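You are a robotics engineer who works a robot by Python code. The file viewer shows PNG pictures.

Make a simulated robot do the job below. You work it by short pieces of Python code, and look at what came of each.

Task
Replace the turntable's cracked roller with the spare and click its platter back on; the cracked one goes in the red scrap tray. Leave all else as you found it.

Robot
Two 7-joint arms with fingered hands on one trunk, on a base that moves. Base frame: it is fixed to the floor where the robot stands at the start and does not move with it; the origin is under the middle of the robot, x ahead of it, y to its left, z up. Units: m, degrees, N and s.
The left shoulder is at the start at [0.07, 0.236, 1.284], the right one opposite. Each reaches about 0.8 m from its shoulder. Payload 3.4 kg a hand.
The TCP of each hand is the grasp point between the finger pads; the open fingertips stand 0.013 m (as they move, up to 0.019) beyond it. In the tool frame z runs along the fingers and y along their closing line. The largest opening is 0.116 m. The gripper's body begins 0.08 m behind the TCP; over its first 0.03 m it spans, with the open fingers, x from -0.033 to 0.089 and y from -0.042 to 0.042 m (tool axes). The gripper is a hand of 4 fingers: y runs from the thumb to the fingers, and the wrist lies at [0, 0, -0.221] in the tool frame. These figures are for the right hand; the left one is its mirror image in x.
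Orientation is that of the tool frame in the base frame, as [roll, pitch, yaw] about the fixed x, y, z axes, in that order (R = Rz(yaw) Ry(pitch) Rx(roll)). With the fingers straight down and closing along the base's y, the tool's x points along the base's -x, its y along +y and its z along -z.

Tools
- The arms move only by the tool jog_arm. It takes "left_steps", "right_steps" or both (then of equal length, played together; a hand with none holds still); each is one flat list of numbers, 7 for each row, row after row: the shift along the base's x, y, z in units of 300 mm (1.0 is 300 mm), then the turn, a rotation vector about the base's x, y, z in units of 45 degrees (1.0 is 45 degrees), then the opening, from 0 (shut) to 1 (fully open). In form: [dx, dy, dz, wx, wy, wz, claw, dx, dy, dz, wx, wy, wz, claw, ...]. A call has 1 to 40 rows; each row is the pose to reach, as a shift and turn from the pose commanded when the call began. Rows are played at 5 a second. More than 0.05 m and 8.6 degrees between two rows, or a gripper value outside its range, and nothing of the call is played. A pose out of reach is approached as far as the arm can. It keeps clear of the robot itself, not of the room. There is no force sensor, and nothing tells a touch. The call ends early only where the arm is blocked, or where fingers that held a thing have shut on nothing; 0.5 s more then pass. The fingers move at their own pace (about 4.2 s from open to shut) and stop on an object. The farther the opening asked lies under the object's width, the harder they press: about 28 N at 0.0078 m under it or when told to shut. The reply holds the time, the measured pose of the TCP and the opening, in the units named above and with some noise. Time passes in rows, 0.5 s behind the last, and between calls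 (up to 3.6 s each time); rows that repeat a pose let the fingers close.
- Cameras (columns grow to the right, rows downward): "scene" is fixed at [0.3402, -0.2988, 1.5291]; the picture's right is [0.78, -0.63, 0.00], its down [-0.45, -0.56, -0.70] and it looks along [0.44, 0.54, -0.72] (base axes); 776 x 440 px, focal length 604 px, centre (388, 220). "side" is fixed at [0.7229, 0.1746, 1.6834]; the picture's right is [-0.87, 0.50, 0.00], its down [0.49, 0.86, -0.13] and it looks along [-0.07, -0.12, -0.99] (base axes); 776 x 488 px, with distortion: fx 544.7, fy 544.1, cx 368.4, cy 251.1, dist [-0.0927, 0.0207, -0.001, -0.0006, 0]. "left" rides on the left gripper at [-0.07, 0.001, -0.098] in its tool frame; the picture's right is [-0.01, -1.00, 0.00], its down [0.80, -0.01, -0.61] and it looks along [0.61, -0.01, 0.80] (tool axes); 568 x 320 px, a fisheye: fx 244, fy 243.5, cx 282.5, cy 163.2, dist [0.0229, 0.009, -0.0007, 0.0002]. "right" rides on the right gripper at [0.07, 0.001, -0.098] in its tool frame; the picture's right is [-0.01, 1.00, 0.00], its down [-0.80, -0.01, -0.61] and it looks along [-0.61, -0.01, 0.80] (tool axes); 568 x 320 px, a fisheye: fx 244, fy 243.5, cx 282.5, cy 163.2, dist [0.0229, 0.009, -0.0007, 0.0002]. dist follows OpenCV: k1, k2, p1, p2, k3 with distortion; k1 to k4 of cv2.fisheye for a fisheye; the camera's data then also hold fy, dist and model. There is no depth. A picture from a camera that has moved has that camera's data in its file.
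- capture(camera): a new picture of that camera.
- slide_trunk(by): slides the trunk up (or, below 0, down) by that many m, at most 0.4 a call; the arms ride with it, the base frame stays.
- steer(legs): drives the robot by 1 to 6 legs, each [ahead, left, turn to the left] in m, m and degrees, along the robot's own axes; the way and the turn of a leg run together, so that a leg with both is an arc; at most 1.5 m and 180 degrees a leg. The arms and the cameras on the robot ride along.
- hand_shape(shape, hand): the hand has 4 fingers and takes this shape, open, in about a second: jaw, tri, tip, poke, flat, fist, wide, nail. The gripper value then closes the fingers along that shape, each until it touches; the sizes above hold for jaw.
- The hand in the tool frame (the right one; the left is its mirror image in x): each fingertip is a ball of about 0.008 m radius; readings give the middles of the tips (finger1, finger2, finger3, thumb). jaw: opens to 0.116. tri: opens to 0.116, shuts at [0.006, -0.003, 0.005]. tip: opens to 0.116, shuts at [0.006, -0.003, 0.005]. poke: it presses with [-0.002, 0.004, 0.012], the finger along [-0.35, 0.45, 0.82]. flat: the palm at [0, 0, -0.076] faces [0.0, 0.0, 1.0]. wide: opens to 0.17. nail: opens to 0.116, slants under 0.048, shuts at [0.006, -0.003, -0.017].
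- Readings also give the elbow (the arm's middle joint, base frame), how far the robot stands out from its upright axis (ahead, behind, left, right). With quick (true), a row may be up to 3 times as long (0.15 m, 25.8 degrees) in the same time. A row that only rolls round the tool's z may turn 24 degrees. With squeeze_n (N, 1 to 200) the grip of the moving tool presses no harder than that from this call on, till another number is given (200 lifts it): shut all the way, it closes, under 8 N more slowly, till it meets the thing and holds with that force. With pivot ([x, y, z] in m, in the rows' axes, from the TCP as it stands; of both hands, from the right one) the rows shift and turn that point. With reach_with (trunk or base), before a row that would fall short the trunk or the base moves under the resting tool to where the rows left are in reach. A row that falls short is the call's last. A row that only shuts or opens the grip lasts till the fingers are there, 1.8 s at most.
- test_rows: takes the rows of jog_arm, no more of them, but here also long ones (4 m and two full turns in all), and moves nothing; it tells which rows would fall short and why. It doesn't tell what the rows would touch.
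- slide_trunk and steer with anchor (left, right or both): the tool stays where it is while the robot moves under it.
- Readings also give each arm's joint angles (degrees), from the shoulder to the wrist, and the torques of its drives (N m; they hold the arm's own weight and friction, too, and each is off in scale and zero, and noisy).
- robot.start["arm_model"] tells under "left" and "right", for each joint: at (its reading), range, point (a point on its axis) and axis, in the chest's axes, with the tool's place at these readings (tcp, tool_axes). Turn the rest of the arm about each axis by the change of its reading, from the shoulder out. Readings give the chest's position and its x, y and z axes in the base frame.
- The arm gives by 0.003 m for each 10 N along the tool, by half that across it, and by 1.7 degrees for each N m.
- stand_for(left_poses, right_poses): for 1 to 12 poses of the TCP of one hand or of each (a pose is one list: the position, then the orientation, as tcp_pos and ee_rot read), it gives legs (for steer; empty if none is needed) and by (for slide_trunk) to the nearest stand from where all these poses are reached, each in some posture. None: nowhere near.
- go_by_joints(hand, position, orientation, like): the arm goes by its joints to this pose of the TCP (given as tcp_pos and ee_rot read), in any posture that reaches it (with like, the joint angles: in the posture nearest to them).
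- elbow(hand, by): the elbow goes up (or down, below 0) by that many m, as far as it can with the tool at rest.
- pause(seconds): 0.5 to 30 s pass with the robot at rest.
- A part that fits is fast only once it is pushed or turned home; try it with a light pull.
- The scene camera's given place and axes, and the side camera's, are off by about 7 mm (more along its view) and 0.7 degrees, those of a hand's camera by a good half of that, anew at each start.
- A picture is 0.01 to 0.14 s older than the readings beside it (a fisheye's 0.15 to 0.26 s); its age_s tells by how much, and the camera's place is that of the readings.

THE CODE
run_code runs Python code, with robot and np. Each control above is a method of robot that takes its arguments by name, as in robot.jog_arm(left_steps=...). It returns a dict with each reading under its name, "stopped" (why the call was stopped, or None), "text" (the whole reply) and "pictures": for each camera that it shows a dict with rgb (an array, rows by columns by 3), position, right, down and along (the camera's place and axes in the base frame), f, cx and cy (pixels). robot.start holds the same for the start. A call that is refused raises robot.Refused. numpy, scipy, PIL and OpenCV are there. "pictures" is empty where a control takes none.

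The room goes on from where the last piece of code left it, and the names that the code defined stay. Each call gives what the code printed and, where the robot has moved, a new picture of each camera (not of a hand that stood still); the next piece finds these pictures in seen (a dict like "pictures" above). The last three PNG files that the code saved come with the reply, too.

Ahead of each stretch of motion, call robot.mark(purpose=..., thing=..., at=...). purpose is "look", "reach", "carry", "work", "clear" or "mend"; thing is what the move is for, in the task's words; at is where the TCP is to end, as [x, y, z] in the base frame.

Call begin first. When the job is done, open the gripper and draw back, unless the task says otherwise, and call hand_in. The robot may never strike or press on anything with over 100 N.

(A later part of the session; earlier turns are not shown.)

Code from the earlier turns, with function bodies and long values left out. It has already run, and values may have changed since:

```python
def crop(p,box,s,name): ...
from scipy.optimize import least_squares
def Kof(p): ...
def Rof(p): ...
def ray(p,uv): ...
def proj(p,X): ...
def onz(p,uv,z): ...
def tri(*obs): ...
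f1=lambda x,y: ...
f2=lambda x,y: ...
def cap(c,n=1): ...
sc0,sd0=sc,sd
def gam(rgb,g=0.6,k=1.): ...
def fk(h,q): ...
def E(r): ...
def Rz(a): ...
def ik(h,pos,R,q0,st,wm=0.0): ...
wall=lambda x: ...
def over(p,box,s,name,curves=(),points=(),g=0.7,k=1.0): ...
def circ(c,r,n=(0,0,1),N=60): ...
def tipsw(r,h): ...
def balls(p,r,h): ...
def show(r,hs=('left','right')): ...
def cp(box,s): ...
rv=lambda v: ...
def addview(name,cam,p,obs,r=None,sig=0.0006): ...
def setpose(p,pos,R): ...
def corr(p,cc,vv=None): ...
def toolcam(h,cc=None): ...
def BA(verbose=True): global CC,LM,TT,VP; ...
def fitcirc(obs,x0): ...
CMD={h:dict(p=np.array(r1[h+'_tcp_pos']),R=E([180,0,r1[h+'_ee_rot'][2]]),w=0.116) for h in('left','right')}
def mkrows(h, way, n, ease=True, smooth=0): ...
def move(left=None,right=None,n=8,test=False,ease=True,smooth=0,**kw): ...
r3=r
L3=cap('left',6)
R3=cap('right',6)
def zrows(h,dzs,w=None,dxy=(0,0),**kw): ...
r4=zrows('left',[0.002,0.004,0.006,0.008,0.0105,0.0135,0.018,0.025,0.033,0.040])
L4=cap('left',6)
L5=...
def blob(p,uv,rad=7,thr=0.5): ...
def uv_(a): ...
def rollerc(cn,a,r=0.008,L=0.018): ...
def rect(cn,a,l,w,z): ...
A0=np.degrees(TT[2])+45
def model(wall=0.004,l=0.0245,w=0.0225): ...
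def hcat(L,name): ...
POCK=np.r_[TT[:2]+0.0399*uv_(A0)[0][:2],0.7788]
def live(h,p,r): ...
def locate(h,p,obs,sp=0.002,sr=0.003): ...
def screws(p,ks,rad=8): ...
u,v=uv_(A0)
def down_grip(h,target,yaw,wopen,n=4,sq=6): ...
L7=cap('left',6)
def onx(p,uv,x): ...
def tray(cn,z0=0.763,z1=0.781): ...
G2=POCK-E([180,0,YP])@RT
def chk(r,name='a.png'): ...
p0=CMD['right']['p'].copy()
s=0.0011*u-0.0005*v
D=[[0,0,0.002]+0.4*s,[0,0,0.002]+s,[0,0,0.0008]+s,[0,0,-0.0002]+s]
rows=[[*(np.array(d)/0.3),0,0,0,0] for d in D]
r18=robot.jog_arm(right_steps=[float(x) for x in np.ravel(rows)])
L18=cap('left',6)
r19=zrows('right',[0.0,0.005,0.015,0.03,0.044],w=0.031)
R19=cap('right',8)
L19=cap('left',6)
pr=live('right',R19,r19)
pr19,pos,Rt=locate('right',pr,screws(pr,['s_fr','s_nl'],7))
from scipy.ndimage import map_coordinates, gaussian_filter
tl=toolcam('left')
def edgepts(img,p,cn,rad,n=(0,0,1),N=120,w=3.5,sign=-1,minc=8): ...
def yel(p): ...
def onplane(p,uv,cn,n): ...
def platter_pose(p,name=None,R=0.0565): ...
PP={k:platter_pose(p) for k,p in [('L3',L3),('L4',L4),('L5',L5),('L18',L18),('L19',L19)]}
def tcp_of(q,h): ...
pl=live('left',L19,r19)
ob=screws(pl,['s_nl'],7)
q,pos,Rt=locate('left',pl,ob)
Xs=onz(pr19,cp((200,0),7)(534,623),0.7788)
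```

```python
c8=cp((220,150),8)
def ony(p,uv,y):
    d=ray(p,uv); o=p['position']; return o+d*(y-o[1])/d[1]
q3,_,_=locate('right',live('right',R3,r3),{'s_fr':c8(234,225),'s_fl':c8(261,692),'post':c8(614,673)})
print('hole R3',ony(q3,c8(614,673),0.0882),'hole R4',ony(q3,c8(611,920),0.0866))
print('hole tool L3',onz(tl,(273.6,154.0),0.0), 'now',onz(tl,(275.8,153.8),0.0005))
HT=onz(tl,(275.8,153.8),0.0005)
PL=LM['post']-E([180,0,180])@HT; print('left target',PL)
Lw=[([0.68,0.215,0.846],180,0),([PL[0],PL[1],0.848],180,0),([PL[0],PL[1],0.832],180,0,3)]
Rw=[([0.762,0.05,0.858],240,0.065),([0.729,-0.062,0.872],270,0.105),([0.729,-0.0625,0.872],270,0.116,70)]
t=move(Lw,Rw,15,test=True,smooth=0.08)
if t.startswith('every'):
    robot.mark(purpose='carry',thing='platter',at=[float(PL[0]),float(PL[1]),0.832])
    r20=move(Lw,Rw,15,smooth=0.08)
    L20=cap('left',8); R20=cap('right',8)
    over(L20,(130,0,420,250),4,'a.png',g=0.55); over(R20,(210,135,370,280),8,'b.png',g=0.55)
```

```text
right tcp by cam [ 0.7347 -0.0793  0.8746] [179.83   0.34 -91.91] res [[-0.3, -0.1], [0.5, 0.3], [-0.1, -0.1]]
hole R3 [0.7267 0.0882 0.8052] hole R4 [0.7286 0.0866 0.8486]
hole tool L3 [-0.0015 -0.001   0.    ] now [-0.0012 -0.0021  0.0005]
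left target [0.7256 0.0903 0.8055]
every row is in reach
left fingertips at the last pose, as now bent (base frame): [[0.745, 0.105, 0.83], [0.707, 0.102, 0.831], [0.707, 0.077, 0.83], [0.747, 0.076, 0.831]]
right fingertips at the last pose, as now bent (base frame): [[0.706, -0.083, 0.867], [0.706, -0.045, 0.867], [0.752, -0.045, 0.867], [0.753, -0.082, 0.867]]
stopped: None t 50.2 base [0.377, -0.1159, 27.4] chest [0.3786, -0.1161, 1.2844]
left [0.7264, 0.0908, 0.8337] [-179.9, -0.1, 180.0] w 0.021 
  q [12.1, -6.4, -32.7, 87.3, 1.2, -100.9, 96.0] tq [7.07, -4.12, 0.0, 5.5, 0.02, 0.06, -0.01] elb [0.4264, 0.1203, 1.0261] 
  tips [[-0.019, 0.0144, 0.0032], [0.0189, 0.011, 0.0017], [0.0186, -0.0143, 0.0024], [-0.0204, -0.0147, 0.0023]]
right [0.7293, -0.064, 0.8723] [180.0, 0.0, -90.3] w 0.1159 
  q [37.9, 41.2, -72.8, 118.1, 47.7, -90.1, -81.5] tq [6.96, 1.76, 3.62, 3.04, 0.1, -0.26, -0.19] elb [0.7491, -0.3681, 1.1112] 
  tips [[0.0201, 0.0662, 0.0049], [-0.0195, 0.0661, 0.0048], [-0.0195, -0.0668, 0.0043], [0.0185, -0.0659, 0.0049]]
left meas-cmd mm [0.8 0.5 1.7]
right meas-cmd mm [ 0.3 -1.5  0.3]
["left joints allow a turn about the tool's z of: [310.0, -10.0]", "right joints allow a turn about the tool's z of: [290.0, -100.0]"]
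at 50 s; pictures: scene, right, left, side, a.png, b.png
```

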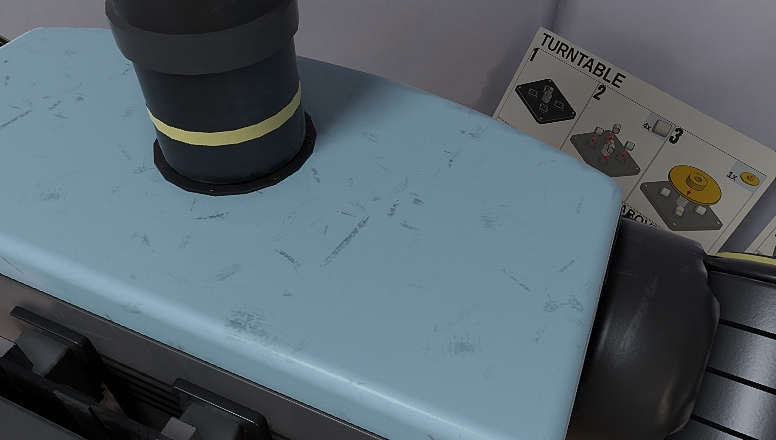

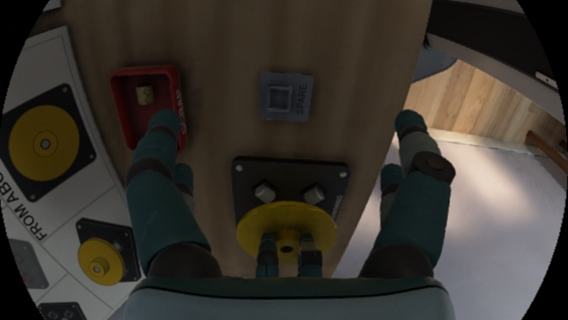

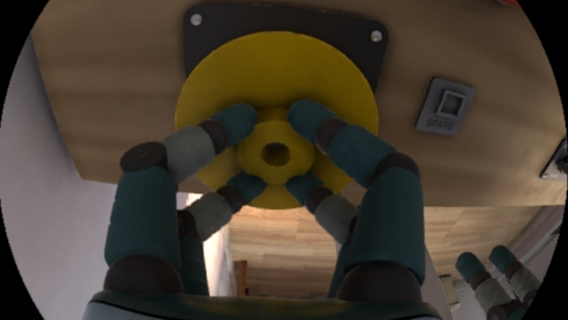

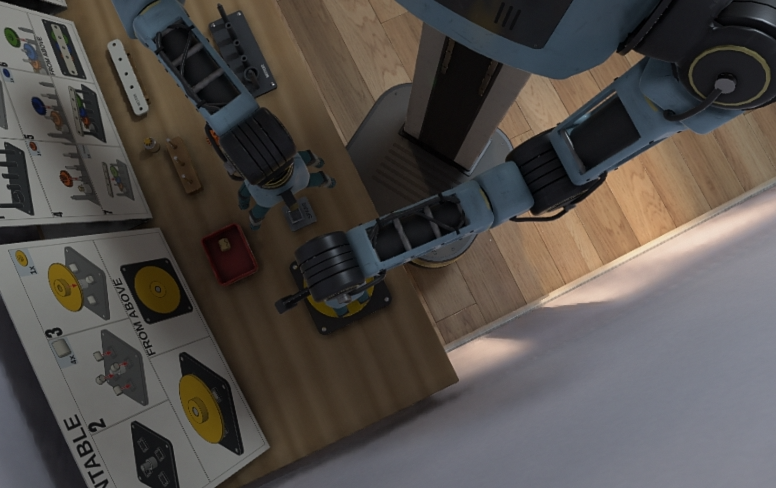

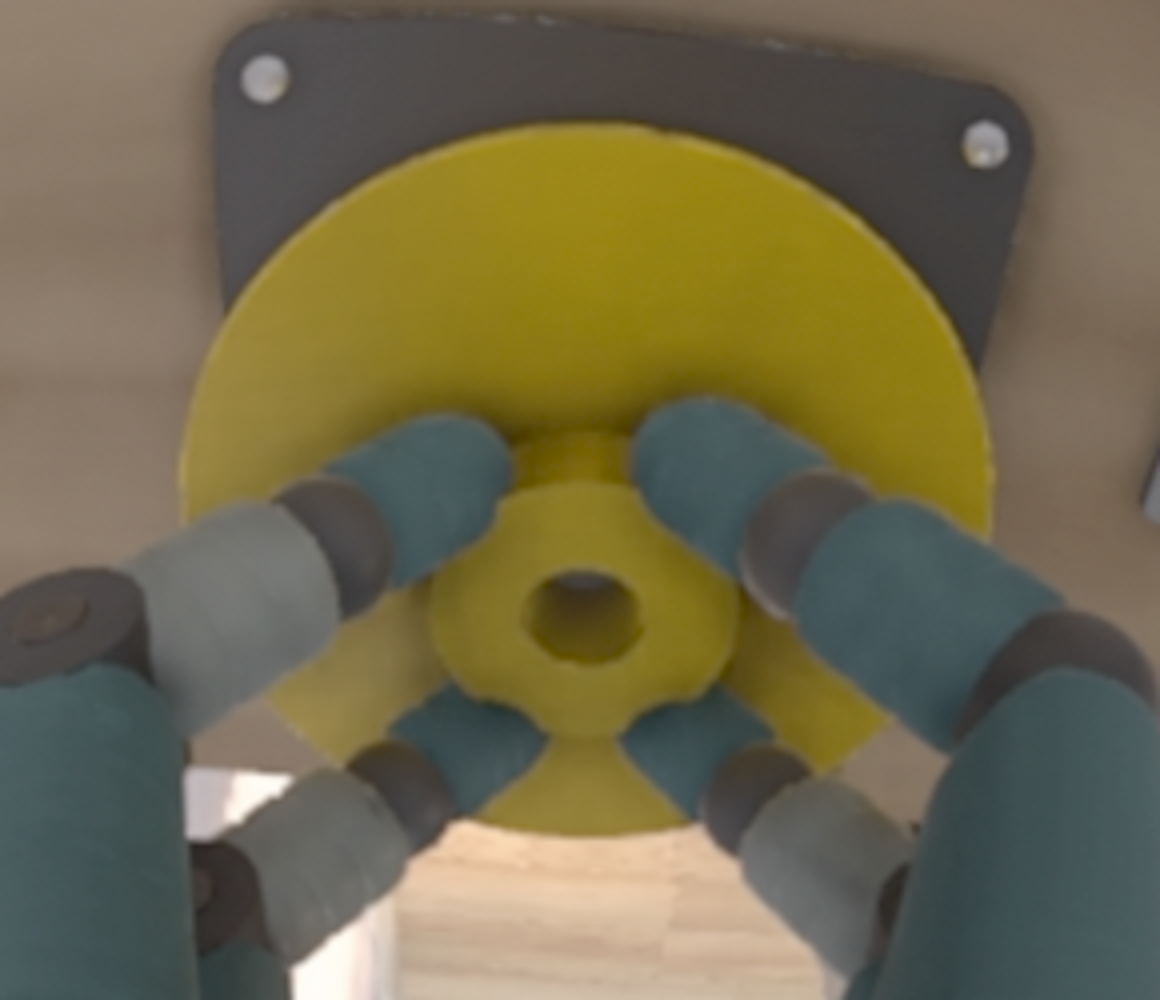

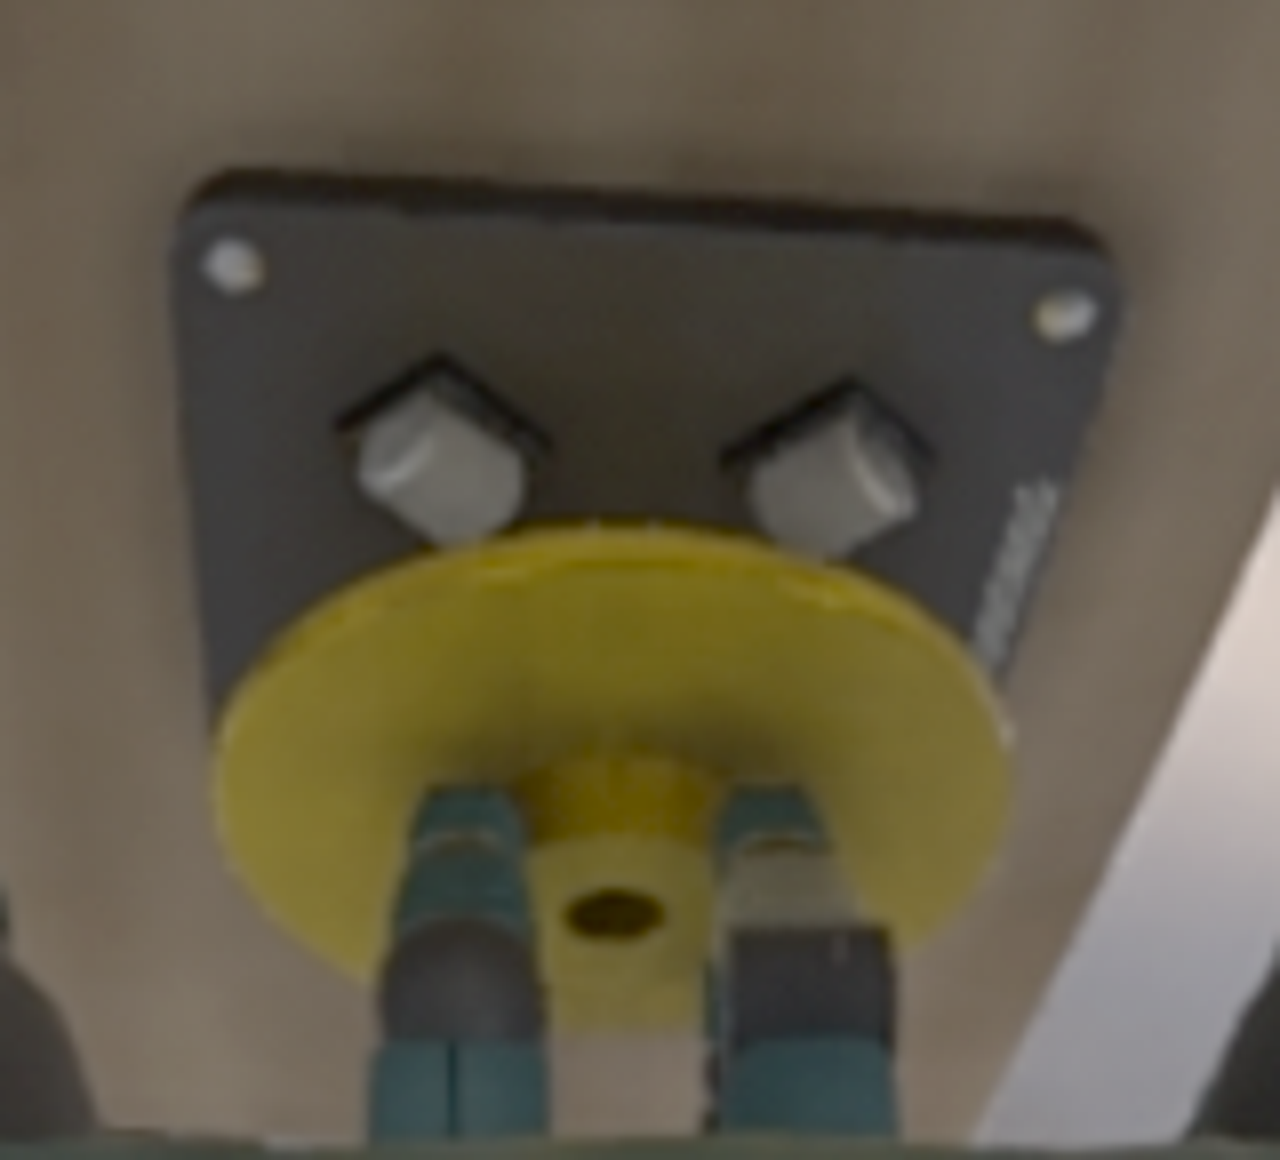

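```python
def pchk(r,Lp,Rp,hole=None):
    pl=live('left',Lp,r); ql,pos,Rt=locate('left',pl,screws(pl,['s_fl','s_fr'],9))
    pr=live('right',Rp,r); qr,_,_=locate('right',pr,screws(pr,['s_fr','s_nr'],5.5))
    print('bore-post by left',((pos+Rt@HT-LM['post'])*1000).round(1))
    if hole is not None: print('tri',tri((ql,(275.4,153.8)),(qr,hole))[0]-LM['post'],tri((ql,(275.4,153.8)),(qr,hole))[1])
    return ql,qr,pos,Rt
c8=cp((210,135),8)
ql,qr,pos,Rt=pchk(r20,L20,R20,c8(615,915))
# joint rim fit from both cameras
def rimfit(ql,qr,x0,R=0.0568):
    x=np.r_[x0,0,0,R]; YL,YR=yel(ql),yel(qr)
    for it in range(3):
        n=np.array([x[3],x[4],1.]);n/=np.linalg.norm(n)
        UL=edgepts(YL,ql,x[:3],x[5],n,w=4,minc=12); UR=edgepts(YR,qr,x[:3]-0.003*n,x[5],n,w=4,minc=12)
        def f(x):
            n=np.array([x[3],x[4],1.]);n/=np.linalg.norm(n); out=[]
            for q,U in((ql,UL),(qr,UR)):
                d=np.array([np.linalg.norm(onplane(q,U,x[:3]-h*n,n)-(x[:3]-h*n),axis=1)-x[5] for h in(0.0003,0.0015,0.003,0.0047)]); out.append(d.min(0)*1000)
            return np.concatenate(out)
        s=least_squares(f,x,x_scale=[.001,.001,.001,.02,.02,.001],loss='cauchy',f_scale=0.3); x=s.x
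    print('rim-post mm',((x[:3]-LM['post'])*1000).round(2),'tilt',np.degrees(x[3:5]).round(2),'R',x[5].round(4),len(UL),len(UR),np.median(np.abs(s.fun)).round(2)); return x
x20=rimfit(ql,qr,pos+Rt@HT-[0,0,0.0135])
pl=live('left',L3,r3); ql3,_,_=locate('left',pl,screws(pl,['s_fl','s_fr'],9))
x3=rimfit(ql3,q3,LM['post']-[0,0,0.0135]); x2=rimfit(VP['L2'],VP['R2'],LM['post']-[0,0,0.0135])
```

```text
left tcp by cam [0.7262 0.0908 0.8323] [179.96  -0.23 179.99] res [[0.0, -0.1], [-0.0, 0.1]]
right tcp by cam [ 0.7289 -0.0636  0.8719] [179.91   0.12 -90.18] res [[0.1, 0.1], [-0.1, -0.1]]
bore-post by left [ 0.6  0.5 26.8]
tri [0.0012 0.0007 0.0277] [0.0, 0.0]
rim-post mm [ 1.4   0.25 13.36] tilt [-0.12 -2.07] R 0.0564 79 101 0.35
left tcp by cam [0.7252 0.0893 0.8046] [179.95  -0.26 179.72] res [[0.0, -0.1], [-0.0, 0.1]]
rim-post mm [ -0.12  -0.16 -13.65] tilt [-0.88 -0.48] R 0.0569 80 101 0.4
rim-post mm [  0.05  -0.35 -13.03] tilt [-1.1  -1.05] R 0.057 101 108 0.4
at 50 s; pictures: none, as the robot has not moved
```

```python
HT=HT+np.array([-0.0005,0,-0.0003])
robot.mark(purpose='carry',thing='platter',at=[0.7251,0.0903,0.8255])
r21=move([(CMD['left']['p']+[-0.0011,-0.0005,-0.0068],180,0)],None,3)
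L21=cap('left',6); R21=cap('right',6); ql,qr,pos,Rt=pchk(r21,L21,R21); x21=rimfit(ql,qr,pos+Rt@HT-[0,0,0.0135])
```

```text
stopped: None t 51.1 base [0.377, -0.1159, 27.4] chest [0.3786, -0.116, 1.2844]
left [0.7254, 0.0902, 0.8266] [-179.9, -0.1, 180.0] w 0.021 
  q [11.9, -6.4, -32.7, 86.5, 1.1, -99.9, 96.0] tq [6.96, -4.44, -0.28, 5.11, -0.03, 0.06, 0.05] elb [0.424, 0.1218, 1.0256] 
  tips [[-0.019, 0.0144, 0.0032], [0.0189, 0.011, 0.0017], [0.0186, -0.0143, 0.0024], [-0.0204, -0.0147, 0.0023]]
left meas-cmd mm [0.9 0.4 1.4]
["left joints allow a turn about the tool's z of: [310.0, -10.0]"]
left tcp by cam [0.7256 0.0913 0.8274] [179.9   -0.27 179.98] res [[-0.0, -0.1], [-0.0, 0.1]]
right tcp by cam [ 0.7289 -0.0635  0.8719] [179.91   0.11 -90.18] res [[0.1, 0.1], [-0.1, -0.1]]
bore-post by left [ 0.5  1.  22.1]
rim-post mm [0.8  0.89 8.57] tilt [-0.2  -1.93] R 0.0565 78 101 0.29
at 51 s; pictures: scene, left, side
```

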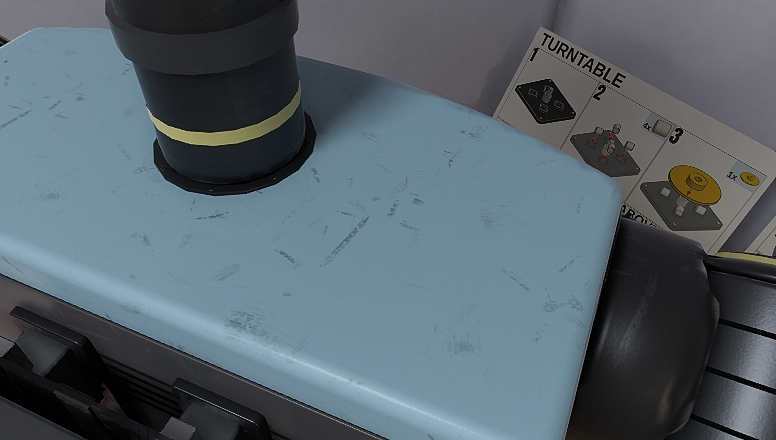

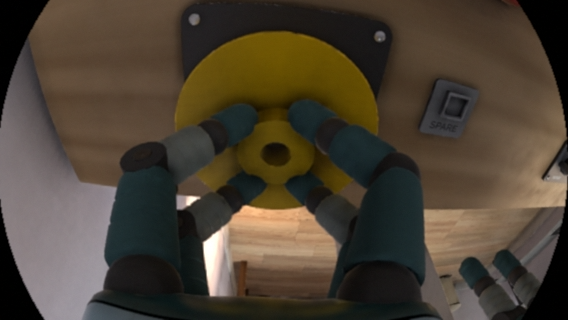

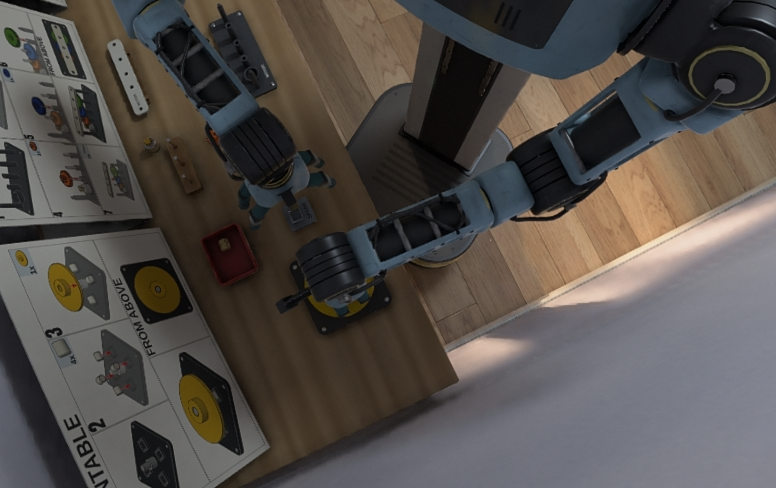

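```python
robot.mark(purpose='carry',thing='platter',at=[0.725,0.0903,0.82])
r22=zrows('left',[-0.0015,-0.003,-0.005,-0.007],dxy=(-0.0007,-0.0012))
L22=cap('left',6); R22=cap('right',6); ql,qr,pos,Rt=pchk(r22,L22,R22); x22=rimfit(ql,qr,pos+Rt@HT-[0,0,0.0135])
hcat([over(L21,(220,95,335,205),5.5,None,g=0.55),over(L22,(220,95,335,205),5.5,None,g=0.55)],'a.png')
```

```text
stopped: None t 52.3 base [0.377, -0.1159, 27.3] chest [0.3789, -0.116, 1.2843]
left [0.7241, 0.0889, 0.8193] [-180.0, -0.1, 180.0] w 0.021 
  q [12.0, -5.6, -33.7, 85.7, 2.1, -98.7, 97.0] tq [6.36, -4.72, -0.32, 4.55, 0.04, -0.25, 0.04] elb [0.4217, 0.1277, 1.0245] 
  tips [[-0.019, 0.0144, 0.0032], [0.0189, 0.011, 0.0017], [0.0186, -0.0143, 0.0024], [-0.0204, -0.0147, 0.0023]]
meas-cmd mm [0.3 0.3 1.1]
["left joints allow a turn about the tool's z of: [310.0, -10.0]"]
left tcp by cam [0.7244 0.09   0.8201] [179.93  -0.14 179.92] res [[-0.0, -0.1], [-0.0, 0.1]]
right tcp by cam [ 0.729  -0.0634  0.8716] [179.91   0.11 -90.17] res [[0.1, 0.2], [-0.1, -0.1]]
bore-post by left [-0.7 -0.4 14.9]
rim-post mm [ 0.4  -0.48  1.49] tilt [ 0.35 -1.81] R 0.0562 80 100 0.4
at 52 s; pictures: scene, left, side, a.png
```

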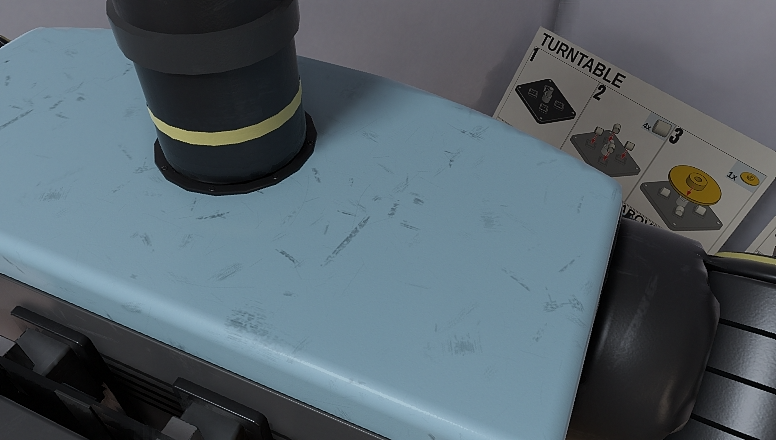

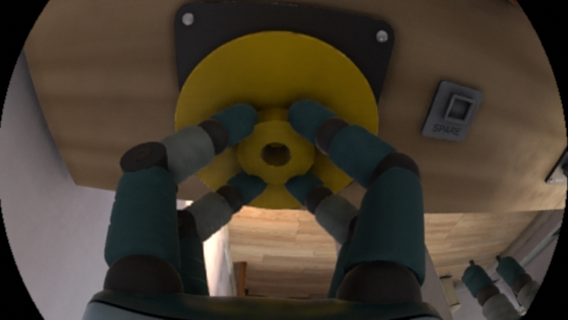

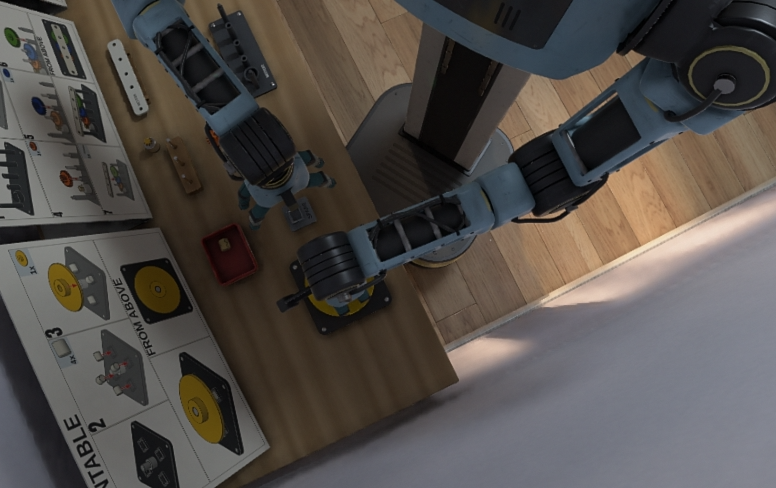

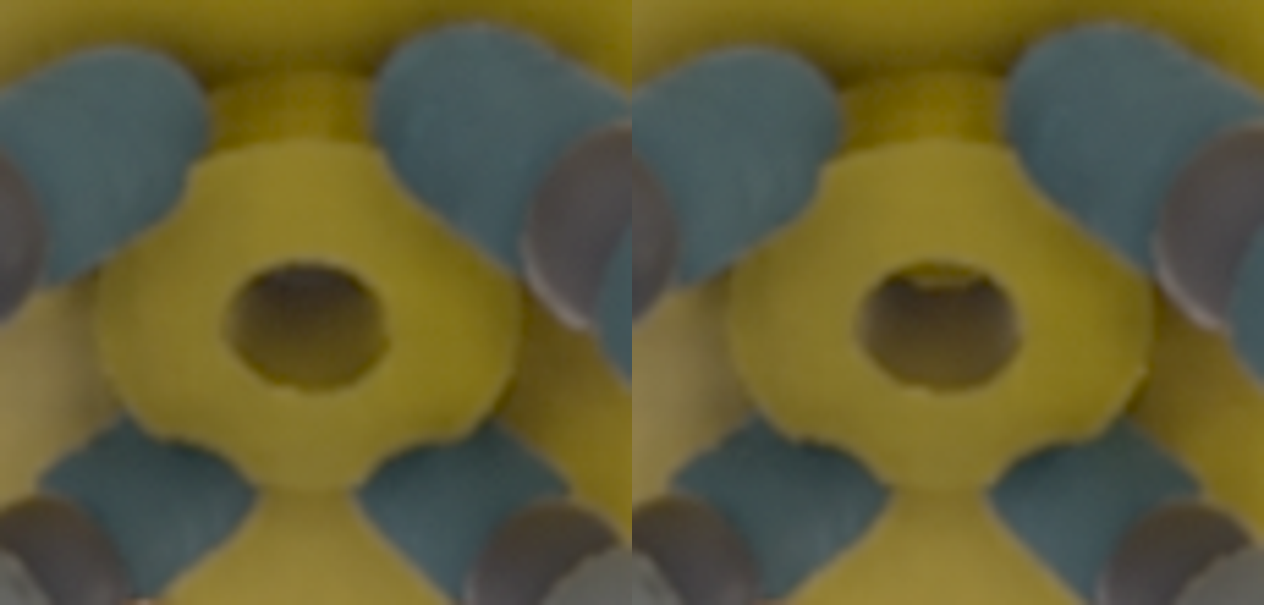

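```python
robot.mark(purpose='work',thing='platter',at=[0.725,0.0903,0.805])
r23=zrows('left',[-0.003,-0.007,-0.011,-0.014,-0.016,-0.018,-0.0195],dxy=(0.0003,0.0003))
L23=cap('left',6); R23=cap('right',6); ql,qr,pos,Rt=pchk(r23,L23,R23); x23=rimfit(ql,qr,LM['post']-[0,0,0.0135])
hcat([over(L3,(220,95,335,205),5.5,None,g=0.55),over(L23,(220,95,335,205),5.5,None,g=0.55)],'a.png')
cv=[circ([*TT[:2],TT[5]-0.0135],0.0565),circ([*TT[:2],TT[5]],0.019)]
hcat([over(q3,(235,175,355,260),6,None,cv,g=0.55),over(qr,(230,170,350,255),6,None,cv,g=0.55)],'b.png')
def force(r,r0,h='left'):
    q=np.array(r[h+'_joint angles']); p=fk(h,q)[0]; J=np.array([(fk(h,q+np.eye(7)[i]*0.1)[0]-p)/np.radians(0.1) for i in range(7)])
    dt=np.array(r[h+'_joint torques'])-np.array(r0[h+'_joint torques']); return Rz(27.4)@np.linalg.lstsq(J,dt,rcond=None)[0]
print('force',force(r23,r21))
```

```text
stopped: None t 54.2 base [0.377, -0.1158, 27.4] chest [0.3785, -0.1148, 1.2845]
left [0.7247, 0.0887, 0.8051] [-179.9, 0.2, -180.0] w 0.0209 
  q [12.0, -5.9, -33.6, 82.5, 1.8, -95.6, 96.8] tq [2.76, -4.77, -1.54, 1.77, 0.88, 0.27, 0.04] elb [0.4187, 0.1248, 1.023] 
  tips [[-0.0194, 0.0152, 0.0033], [0.0194, 0.0111, 0.0031], [0.0188, -0.013, 0.0036], [-0.0204, -0.0147, 0.0023]]
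meas-cmd mm [ 0.6 -0.2  6.4]
["left joints allow a turn about the tool's z of: [310.0, -10.0]"]
left tcp by cam [0.7249 0.0899 0.8042] [179.96   0.07 179.97] res [[0.0, -0.0], [-0.0, 0.0]]
right tcp by cam [ 0.7281 -0.0619  0.871 ] [179.99  -0.   -90.18] res [[0.1, 0.1], [-0.0, -0.1]]
bore-post by left [-0.2 -0.4 -1. ]
rim-post mm [ -0.32  -0.16 -14.28] tilt [-0.73  0.11] R 0.0571 80 100 0.41
force [  1.259   -4.6457 -11.5106]
at 54 s; pictures: scene, left, side, a.png, b.png
```

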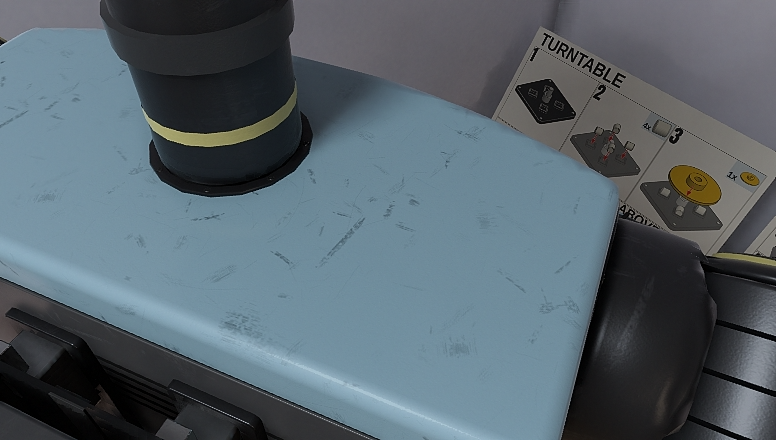

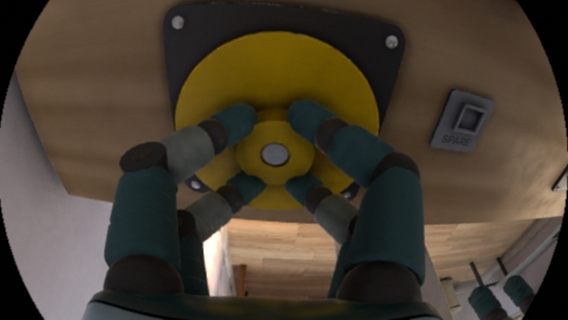

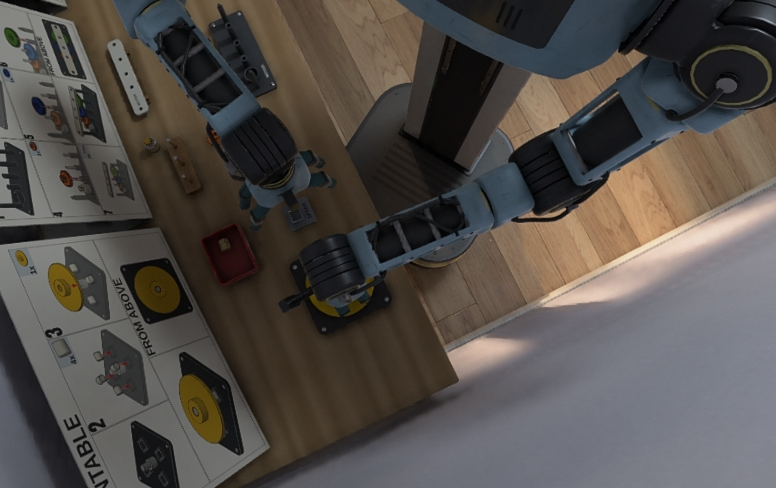

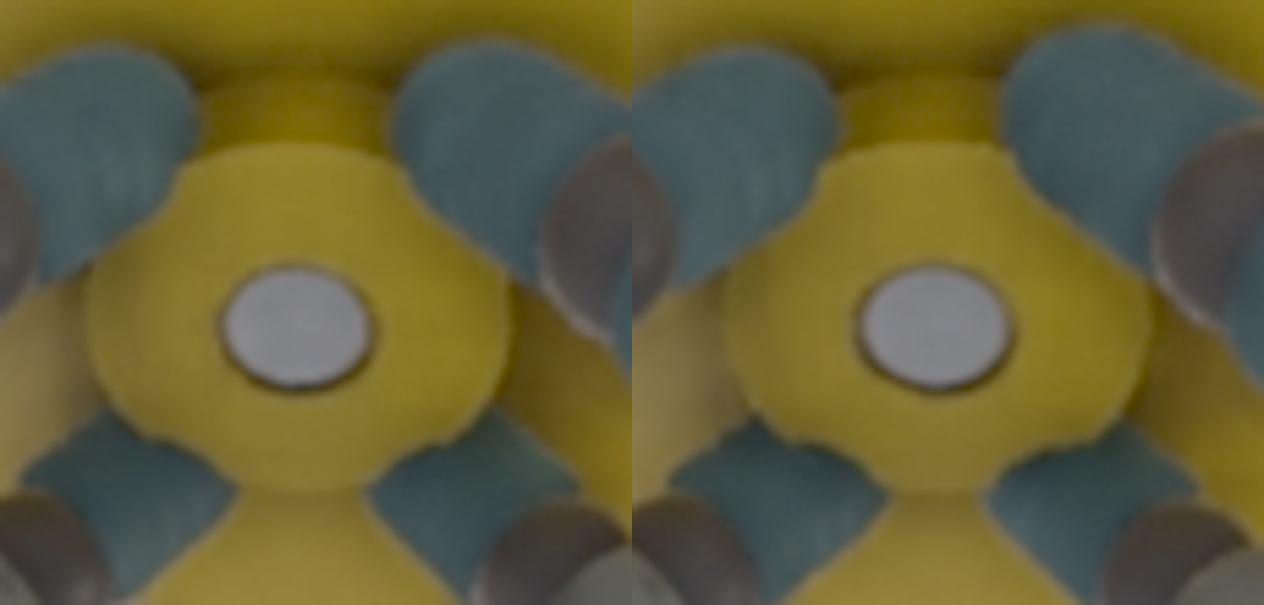

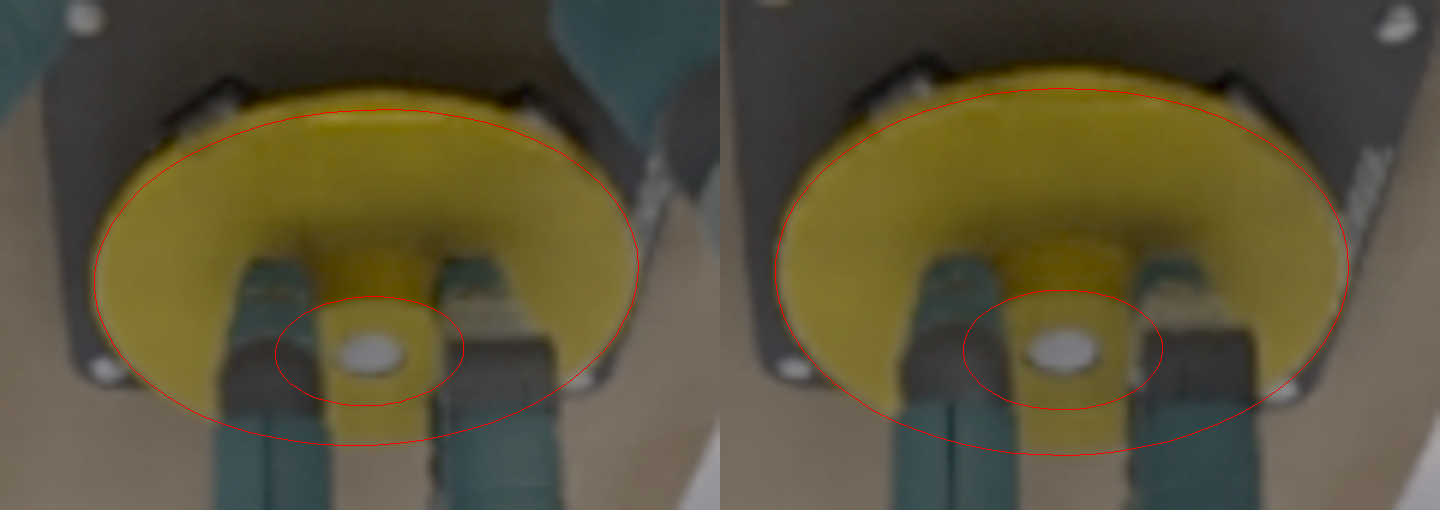

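```python
robot.mark(purpose='work',thing='platter',at=[0.725,0.0903,0.8062])
r24=zrows('left',[0.003,0.005,0.0061])
L24=cap('left',6); R24=cap('right',6); ql,qr,pos,Rt=pchk(r24,L24,R24); x24=rimfit(ql,qr,LM['post']-[0,0,0.0135])
print('force',force(r24,r21),force(r24,r4))
hcat([over(L23,(245,125,305,185),10,None,g=0.55),over(L24,(245,125,305,185),10,None,g=0.55)],'a.png')
```

```text
stopped: None t 54.9 base [0.377, -0.1159, 27.3] chest [0.3782, -0.1151, 1.2842]
left [0.7247, 0.0887, 0.8054] [-179.8, 0.0, -180.0] w 0.0209 
  q [11.9, -5.8, -33.5, 82.9, 1.9, -95.9, 96.7] tq [6.13, -4.62, -0.66, 5.06, 0.4, -0.33, 0.02] elb [0.42, 0.1246, 1.0273] 
  tips [[-0.0194, 0.0152, 0.0033], [0.0194, 0.0111, 0.0031], [0.0188, -0.013, 0.0036], [-0.0204, -0.0147, 0.0023]]
meas-cmd mm [ 0.6 -0.2  0.6]
["left joints allow a turn about the tool's z of: [310.0, -10.0]"]
left tcp by cam [0.7249 0.09   0.8045] [-179.96   -0.11  179.94] res [[0.0, -0.0], [-0.0, 0.0]]
right tcp by cam [ 0.729  -0.0616  0.8709] [179.88   0.   -90.16] res [[0.1, 0.1], [-0.1, -0.1]]
bore-post by left [-0.2 -0.4 -0.7]
rim-post mm [ -0.35  -0.2  -13.83] tilt [-1.04 -0.13] R 0.0571 81 100 0.34
force [-2.1631 -1.0385  0.9833] [-1.7737 -1.6462  0.205 ]
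at 55 s; pictures: scene, side, a.png
```

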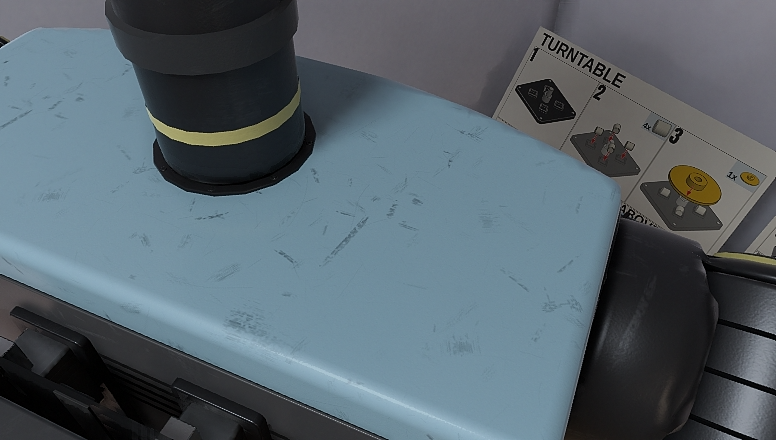

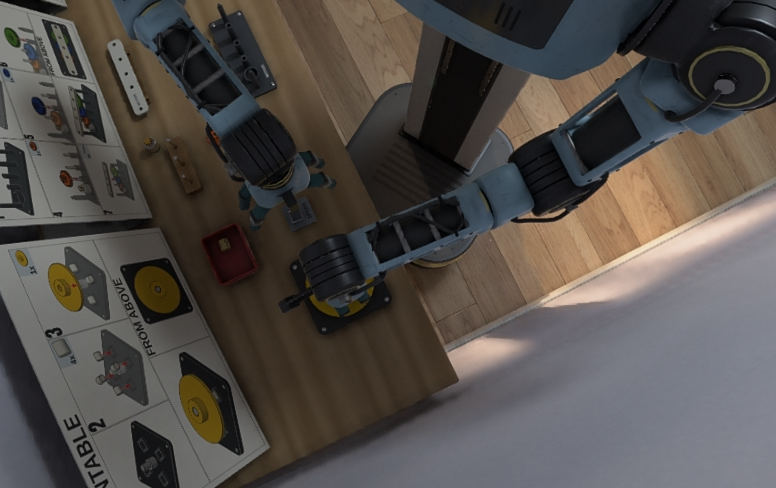

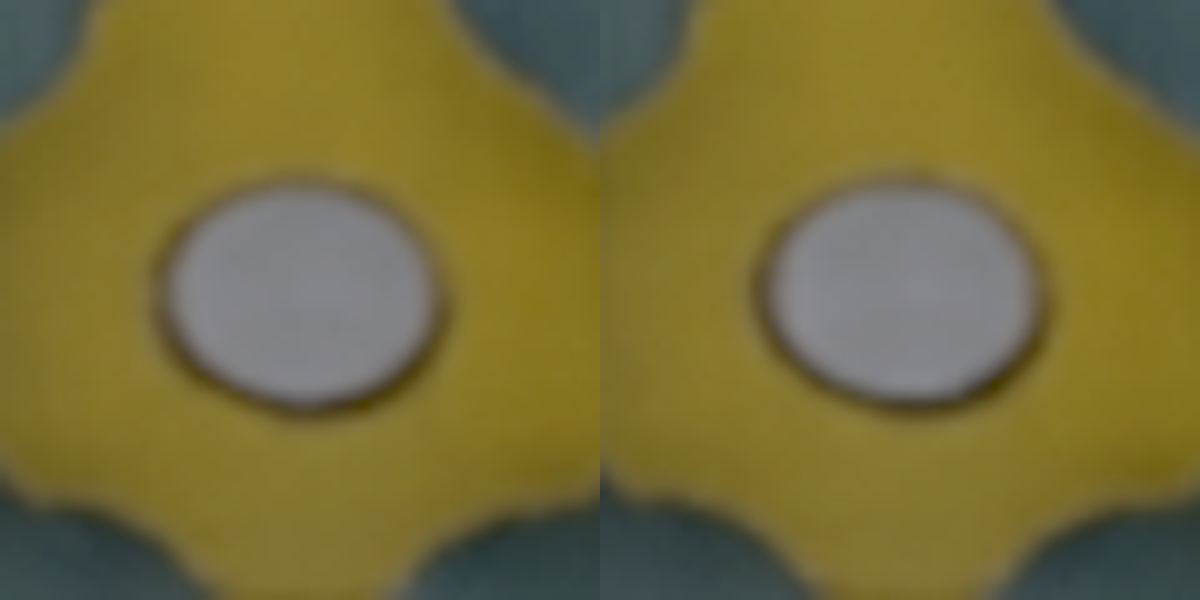

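```python
r25=zrows('left',[0.001,0.002])
L25=cap('left',6); R25=cap('right',6); ql,qr,pos,Rt=pchk(r25,L25,R25); x25=rimfit(ql,qr,LM['post']-[0,0,0.0135])
print('force',force(r25,r21),force(r25,r4))
hcat([over(L24,(245,125,305,185),10,None,g=0.55),over(L25,(245,125,305,185),10,None,g=0.55)],'a.png')
```

```text
stopped: None t 55.3 base [0.3771, -0.1159, 27.3] chest [0.3808, -0.1148, 1.2837]
left [0.7247, 0.0888, 0.8055] [-179.7, 0.0, -180.0] w 0.0209 
  q [11.8, -5.8, -33.5, 83.0, 1.9, -96.0, 96.7] tq [7.05, -4.76, -0.41, 5.99, 0.18, -0.36, 0.01] elb [0.42, 0.1246, 1.0273] 
  tips [[-0.0194, 0.0152, 0.0033], [0.0194, 0.0111, 0.0031], [0.0188, -0.013, 0.0036], [-0.0204, -0.0147, 0.0023]]
meas-cmd mm [ 0.6 -0.1 -1.3]
["left joints allow a turn about the tool's z of: [310.0, -10.0]"]
left tcp by cam [0.7249 0.09   0.8046] [-179.94   -0.15  179.93] res [[0.0, -0.1], [-0.0, 0.1]]
right tcp by cam [ 0.7291 -0.0616  0.871 ] [179.84  -0.   -90.19] res [[0.1, 0.1], [-0.1, -0.0]]
bore-post by left [-0.2 -0.3 -0.6]
rim-post mm [ -0.35  -0.21 -13.59] tilt [-1.15 -0.2 ] R 0.0571 79 101 0.3
force [-2.5648 -0.247   4.0259] [-2.1765 -0.8556  3.248 ]
at 55 s; pictures: scene, side, a.png
```

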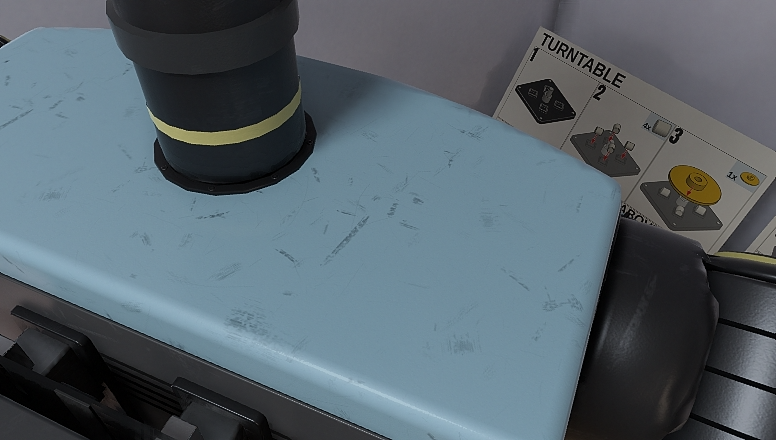

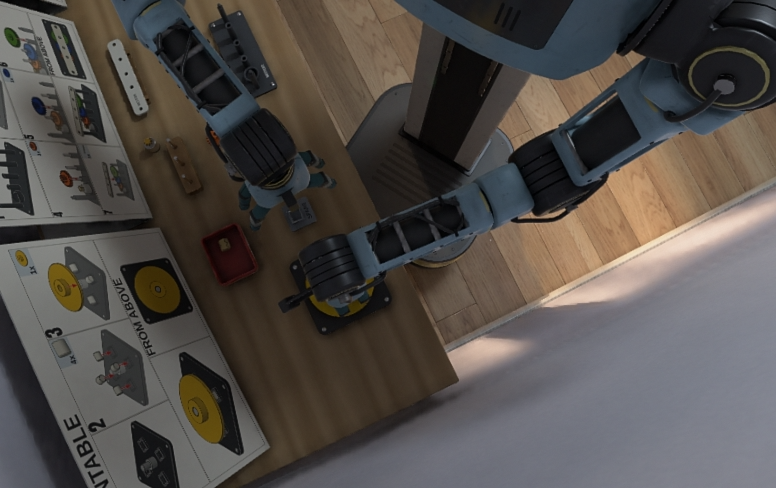

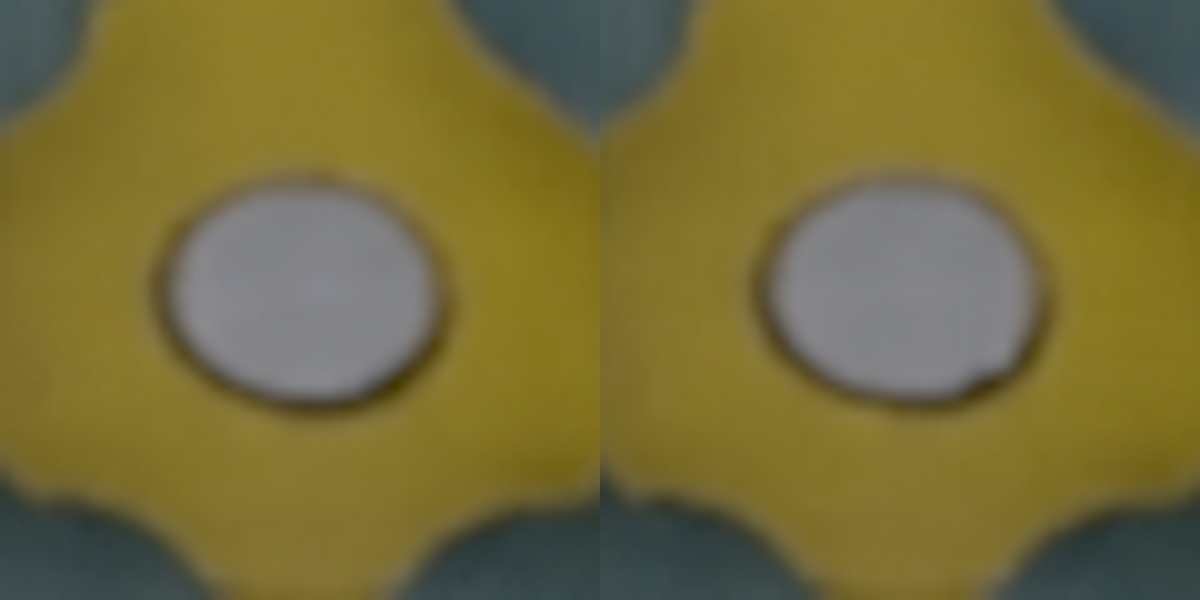

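```python
r26=zrows('left',[0.0012],dxy=(0.0007,0.0001))
L26=cap('left',6); R26=cap('right',6); ql,qr,pos,Rt=pchk(r26,L26,R26); x26=rimfit(ql,qr,LM['post']-[0,0,0.0135])
print('force',force(r26,r21),force(r26,r4))
hcat([over(L25,(245,125,305,185),10,None,g=0.55),over(L26,(245,125,305,185),10,None,g=0.55)],'a.png')
```

```text
stopped: None t 55.7 base [0.3771, -0.1159, 27.3] chest [0.381, -0.1147, 1.2837]
left [0.7247, 0.0888, 0.8056] [-179.8, 0.0, -180.0] w 0.0209 
  q [11.8, -5.7, -33.6, 83.1, 1.9, -96.0, 96.7] tq [7.88, -5.62, -0.43, 6.82, 0.05, -0.54, 0.05] elb [0.42, 0.1246, 1.0273] 
  tips [[-0.0194, 0.0152, 0.0033], [0.0194, 0.0111, 0.0031], [0.0188, -0.013, 0.0036], [-0.0204, -0.0147, 0.0023]]
meas-cmd mm [-0.1 -0.2 -2.4]
["left joints allow a turn about the tool's z of: [310.0, -10.0]"]
left tcp by cam [0.7249 0.09   0.8047] [-179.95   -0.16  179.93] res [[0.0, -0.1], [-0.0, 0.1]]
right tcp by cam [ 0.7291 -0.0615  0.8708] [179.84  -0.   -90.18] res [[0.2, 0.1], [-0.2, -0.0]]
bore-post by left [-0.2 -0.3 -0.5]
rim-post mm [ -0.48  -0.07 -14.24] tilt [-0.79  0.35] R 0.0572 81 100 0.3
force [-3.1152 -0.5393  7.3978] [-2.7255 -1.1471  6.6183]
at 56 s; pictures: scene, side, a.png
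```

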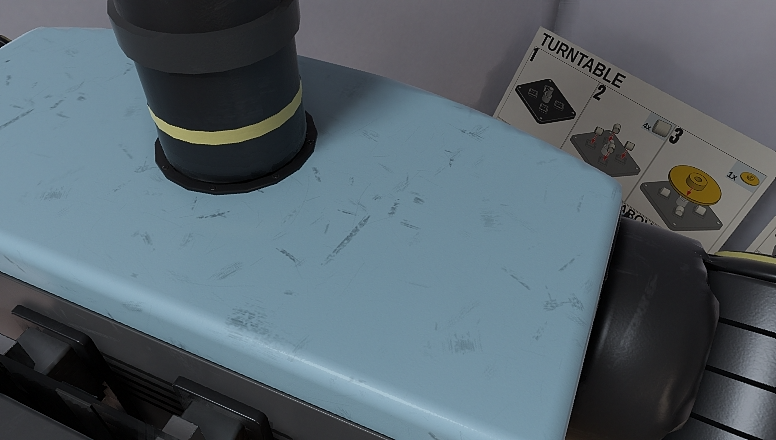

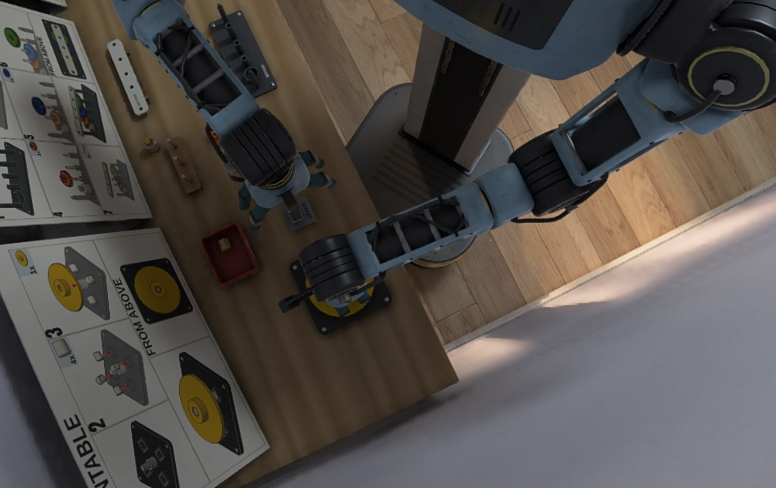

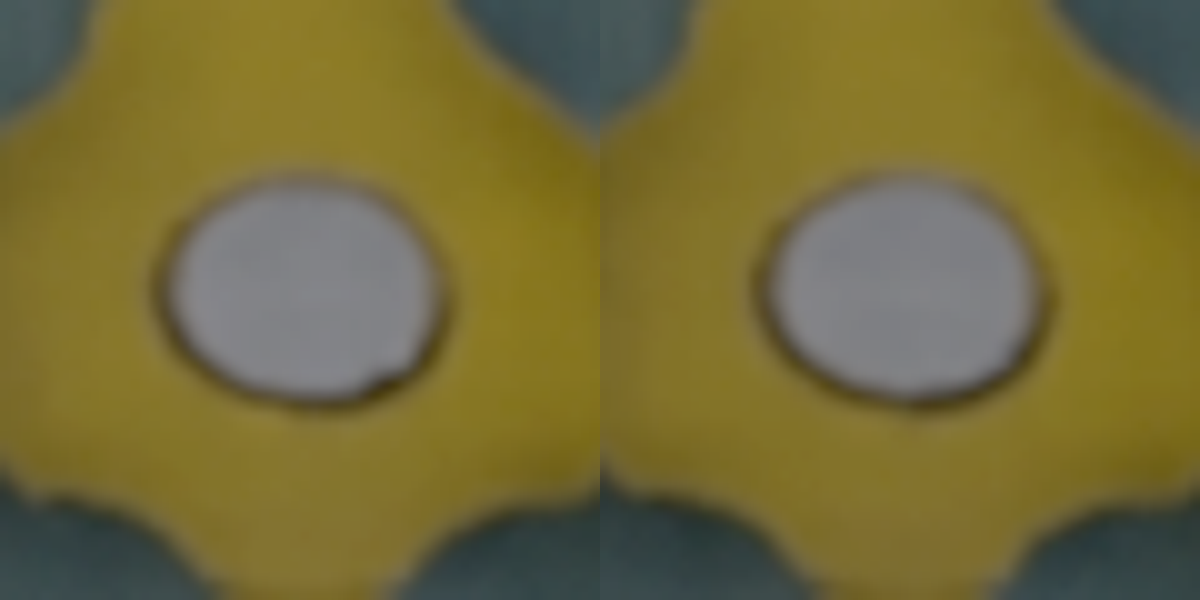

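```python
robot.mark(purpose='clear',thing='platter',at=[0.645,0.18,0.88])
r27=zrows('left',[-0.0026,-0.0026],w=[0,0.042])
if r27['left_grip_width']>0.036:
    p0=CMD['left']['p']
    Lw=[([p0[0],p0[1],0.855],180,0.07),([0.645,0.18,0.88],183,0.116,0.7)]
    t=move(Lw,None,14,test=True,smooth=0.15)
    if t.startswith('every'): r28=move(Lw,None,14,smooth=0.15)
    L28=cap('left',6); R28=cap('right',6); sd28=cap('side',6)
    pr=live('right',R28,r28); qr,_,_=locate('right',pr,screws(pr,['s_fr','s_nr'],5.5))
    hcat([over(VP['R2'],(235,160,355,260),6,None,cv,g=0.55),over(qr,(230,155,350,255),6,None,cv,g=0.55)],'a.png')
    hcat([over(sd0,(100,0,420,350),2.2,None),over(sd28,(100,0,420,350),2.2,None)],'b.png')
```

```text
stopped: None t 57.2 base [0.377, -0.1159, 27.3] chest [0.3811, -0.116, 1.2831]
left [0.7257, 0.0895, 0.8033] [-179.8, -0.1, -180.0] w 0.0313 
  q [11.9, -5.8, -33.5, 82.6, 1.9, -95.8, 96.6] tq [7.88, -3.99, 0.25, 5.62, -0.37, 0.18, 0.05] elb [0.4193, 0.1238, 1.0212] 
  tips [[-0.0193, 0.0159, 0.0016], [0.0191, 0.0127, -0.0002], [0.0193, -0.017, 0.002], [-0.0183, -0.0199, 0.0022]]
meas-cmd mm [ 0.9  0.5 -2.1]
["left joints allow a turn about the tool's z of: [310.0, -10.0]"]
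at 57 s; pictures: scene, left, side
```

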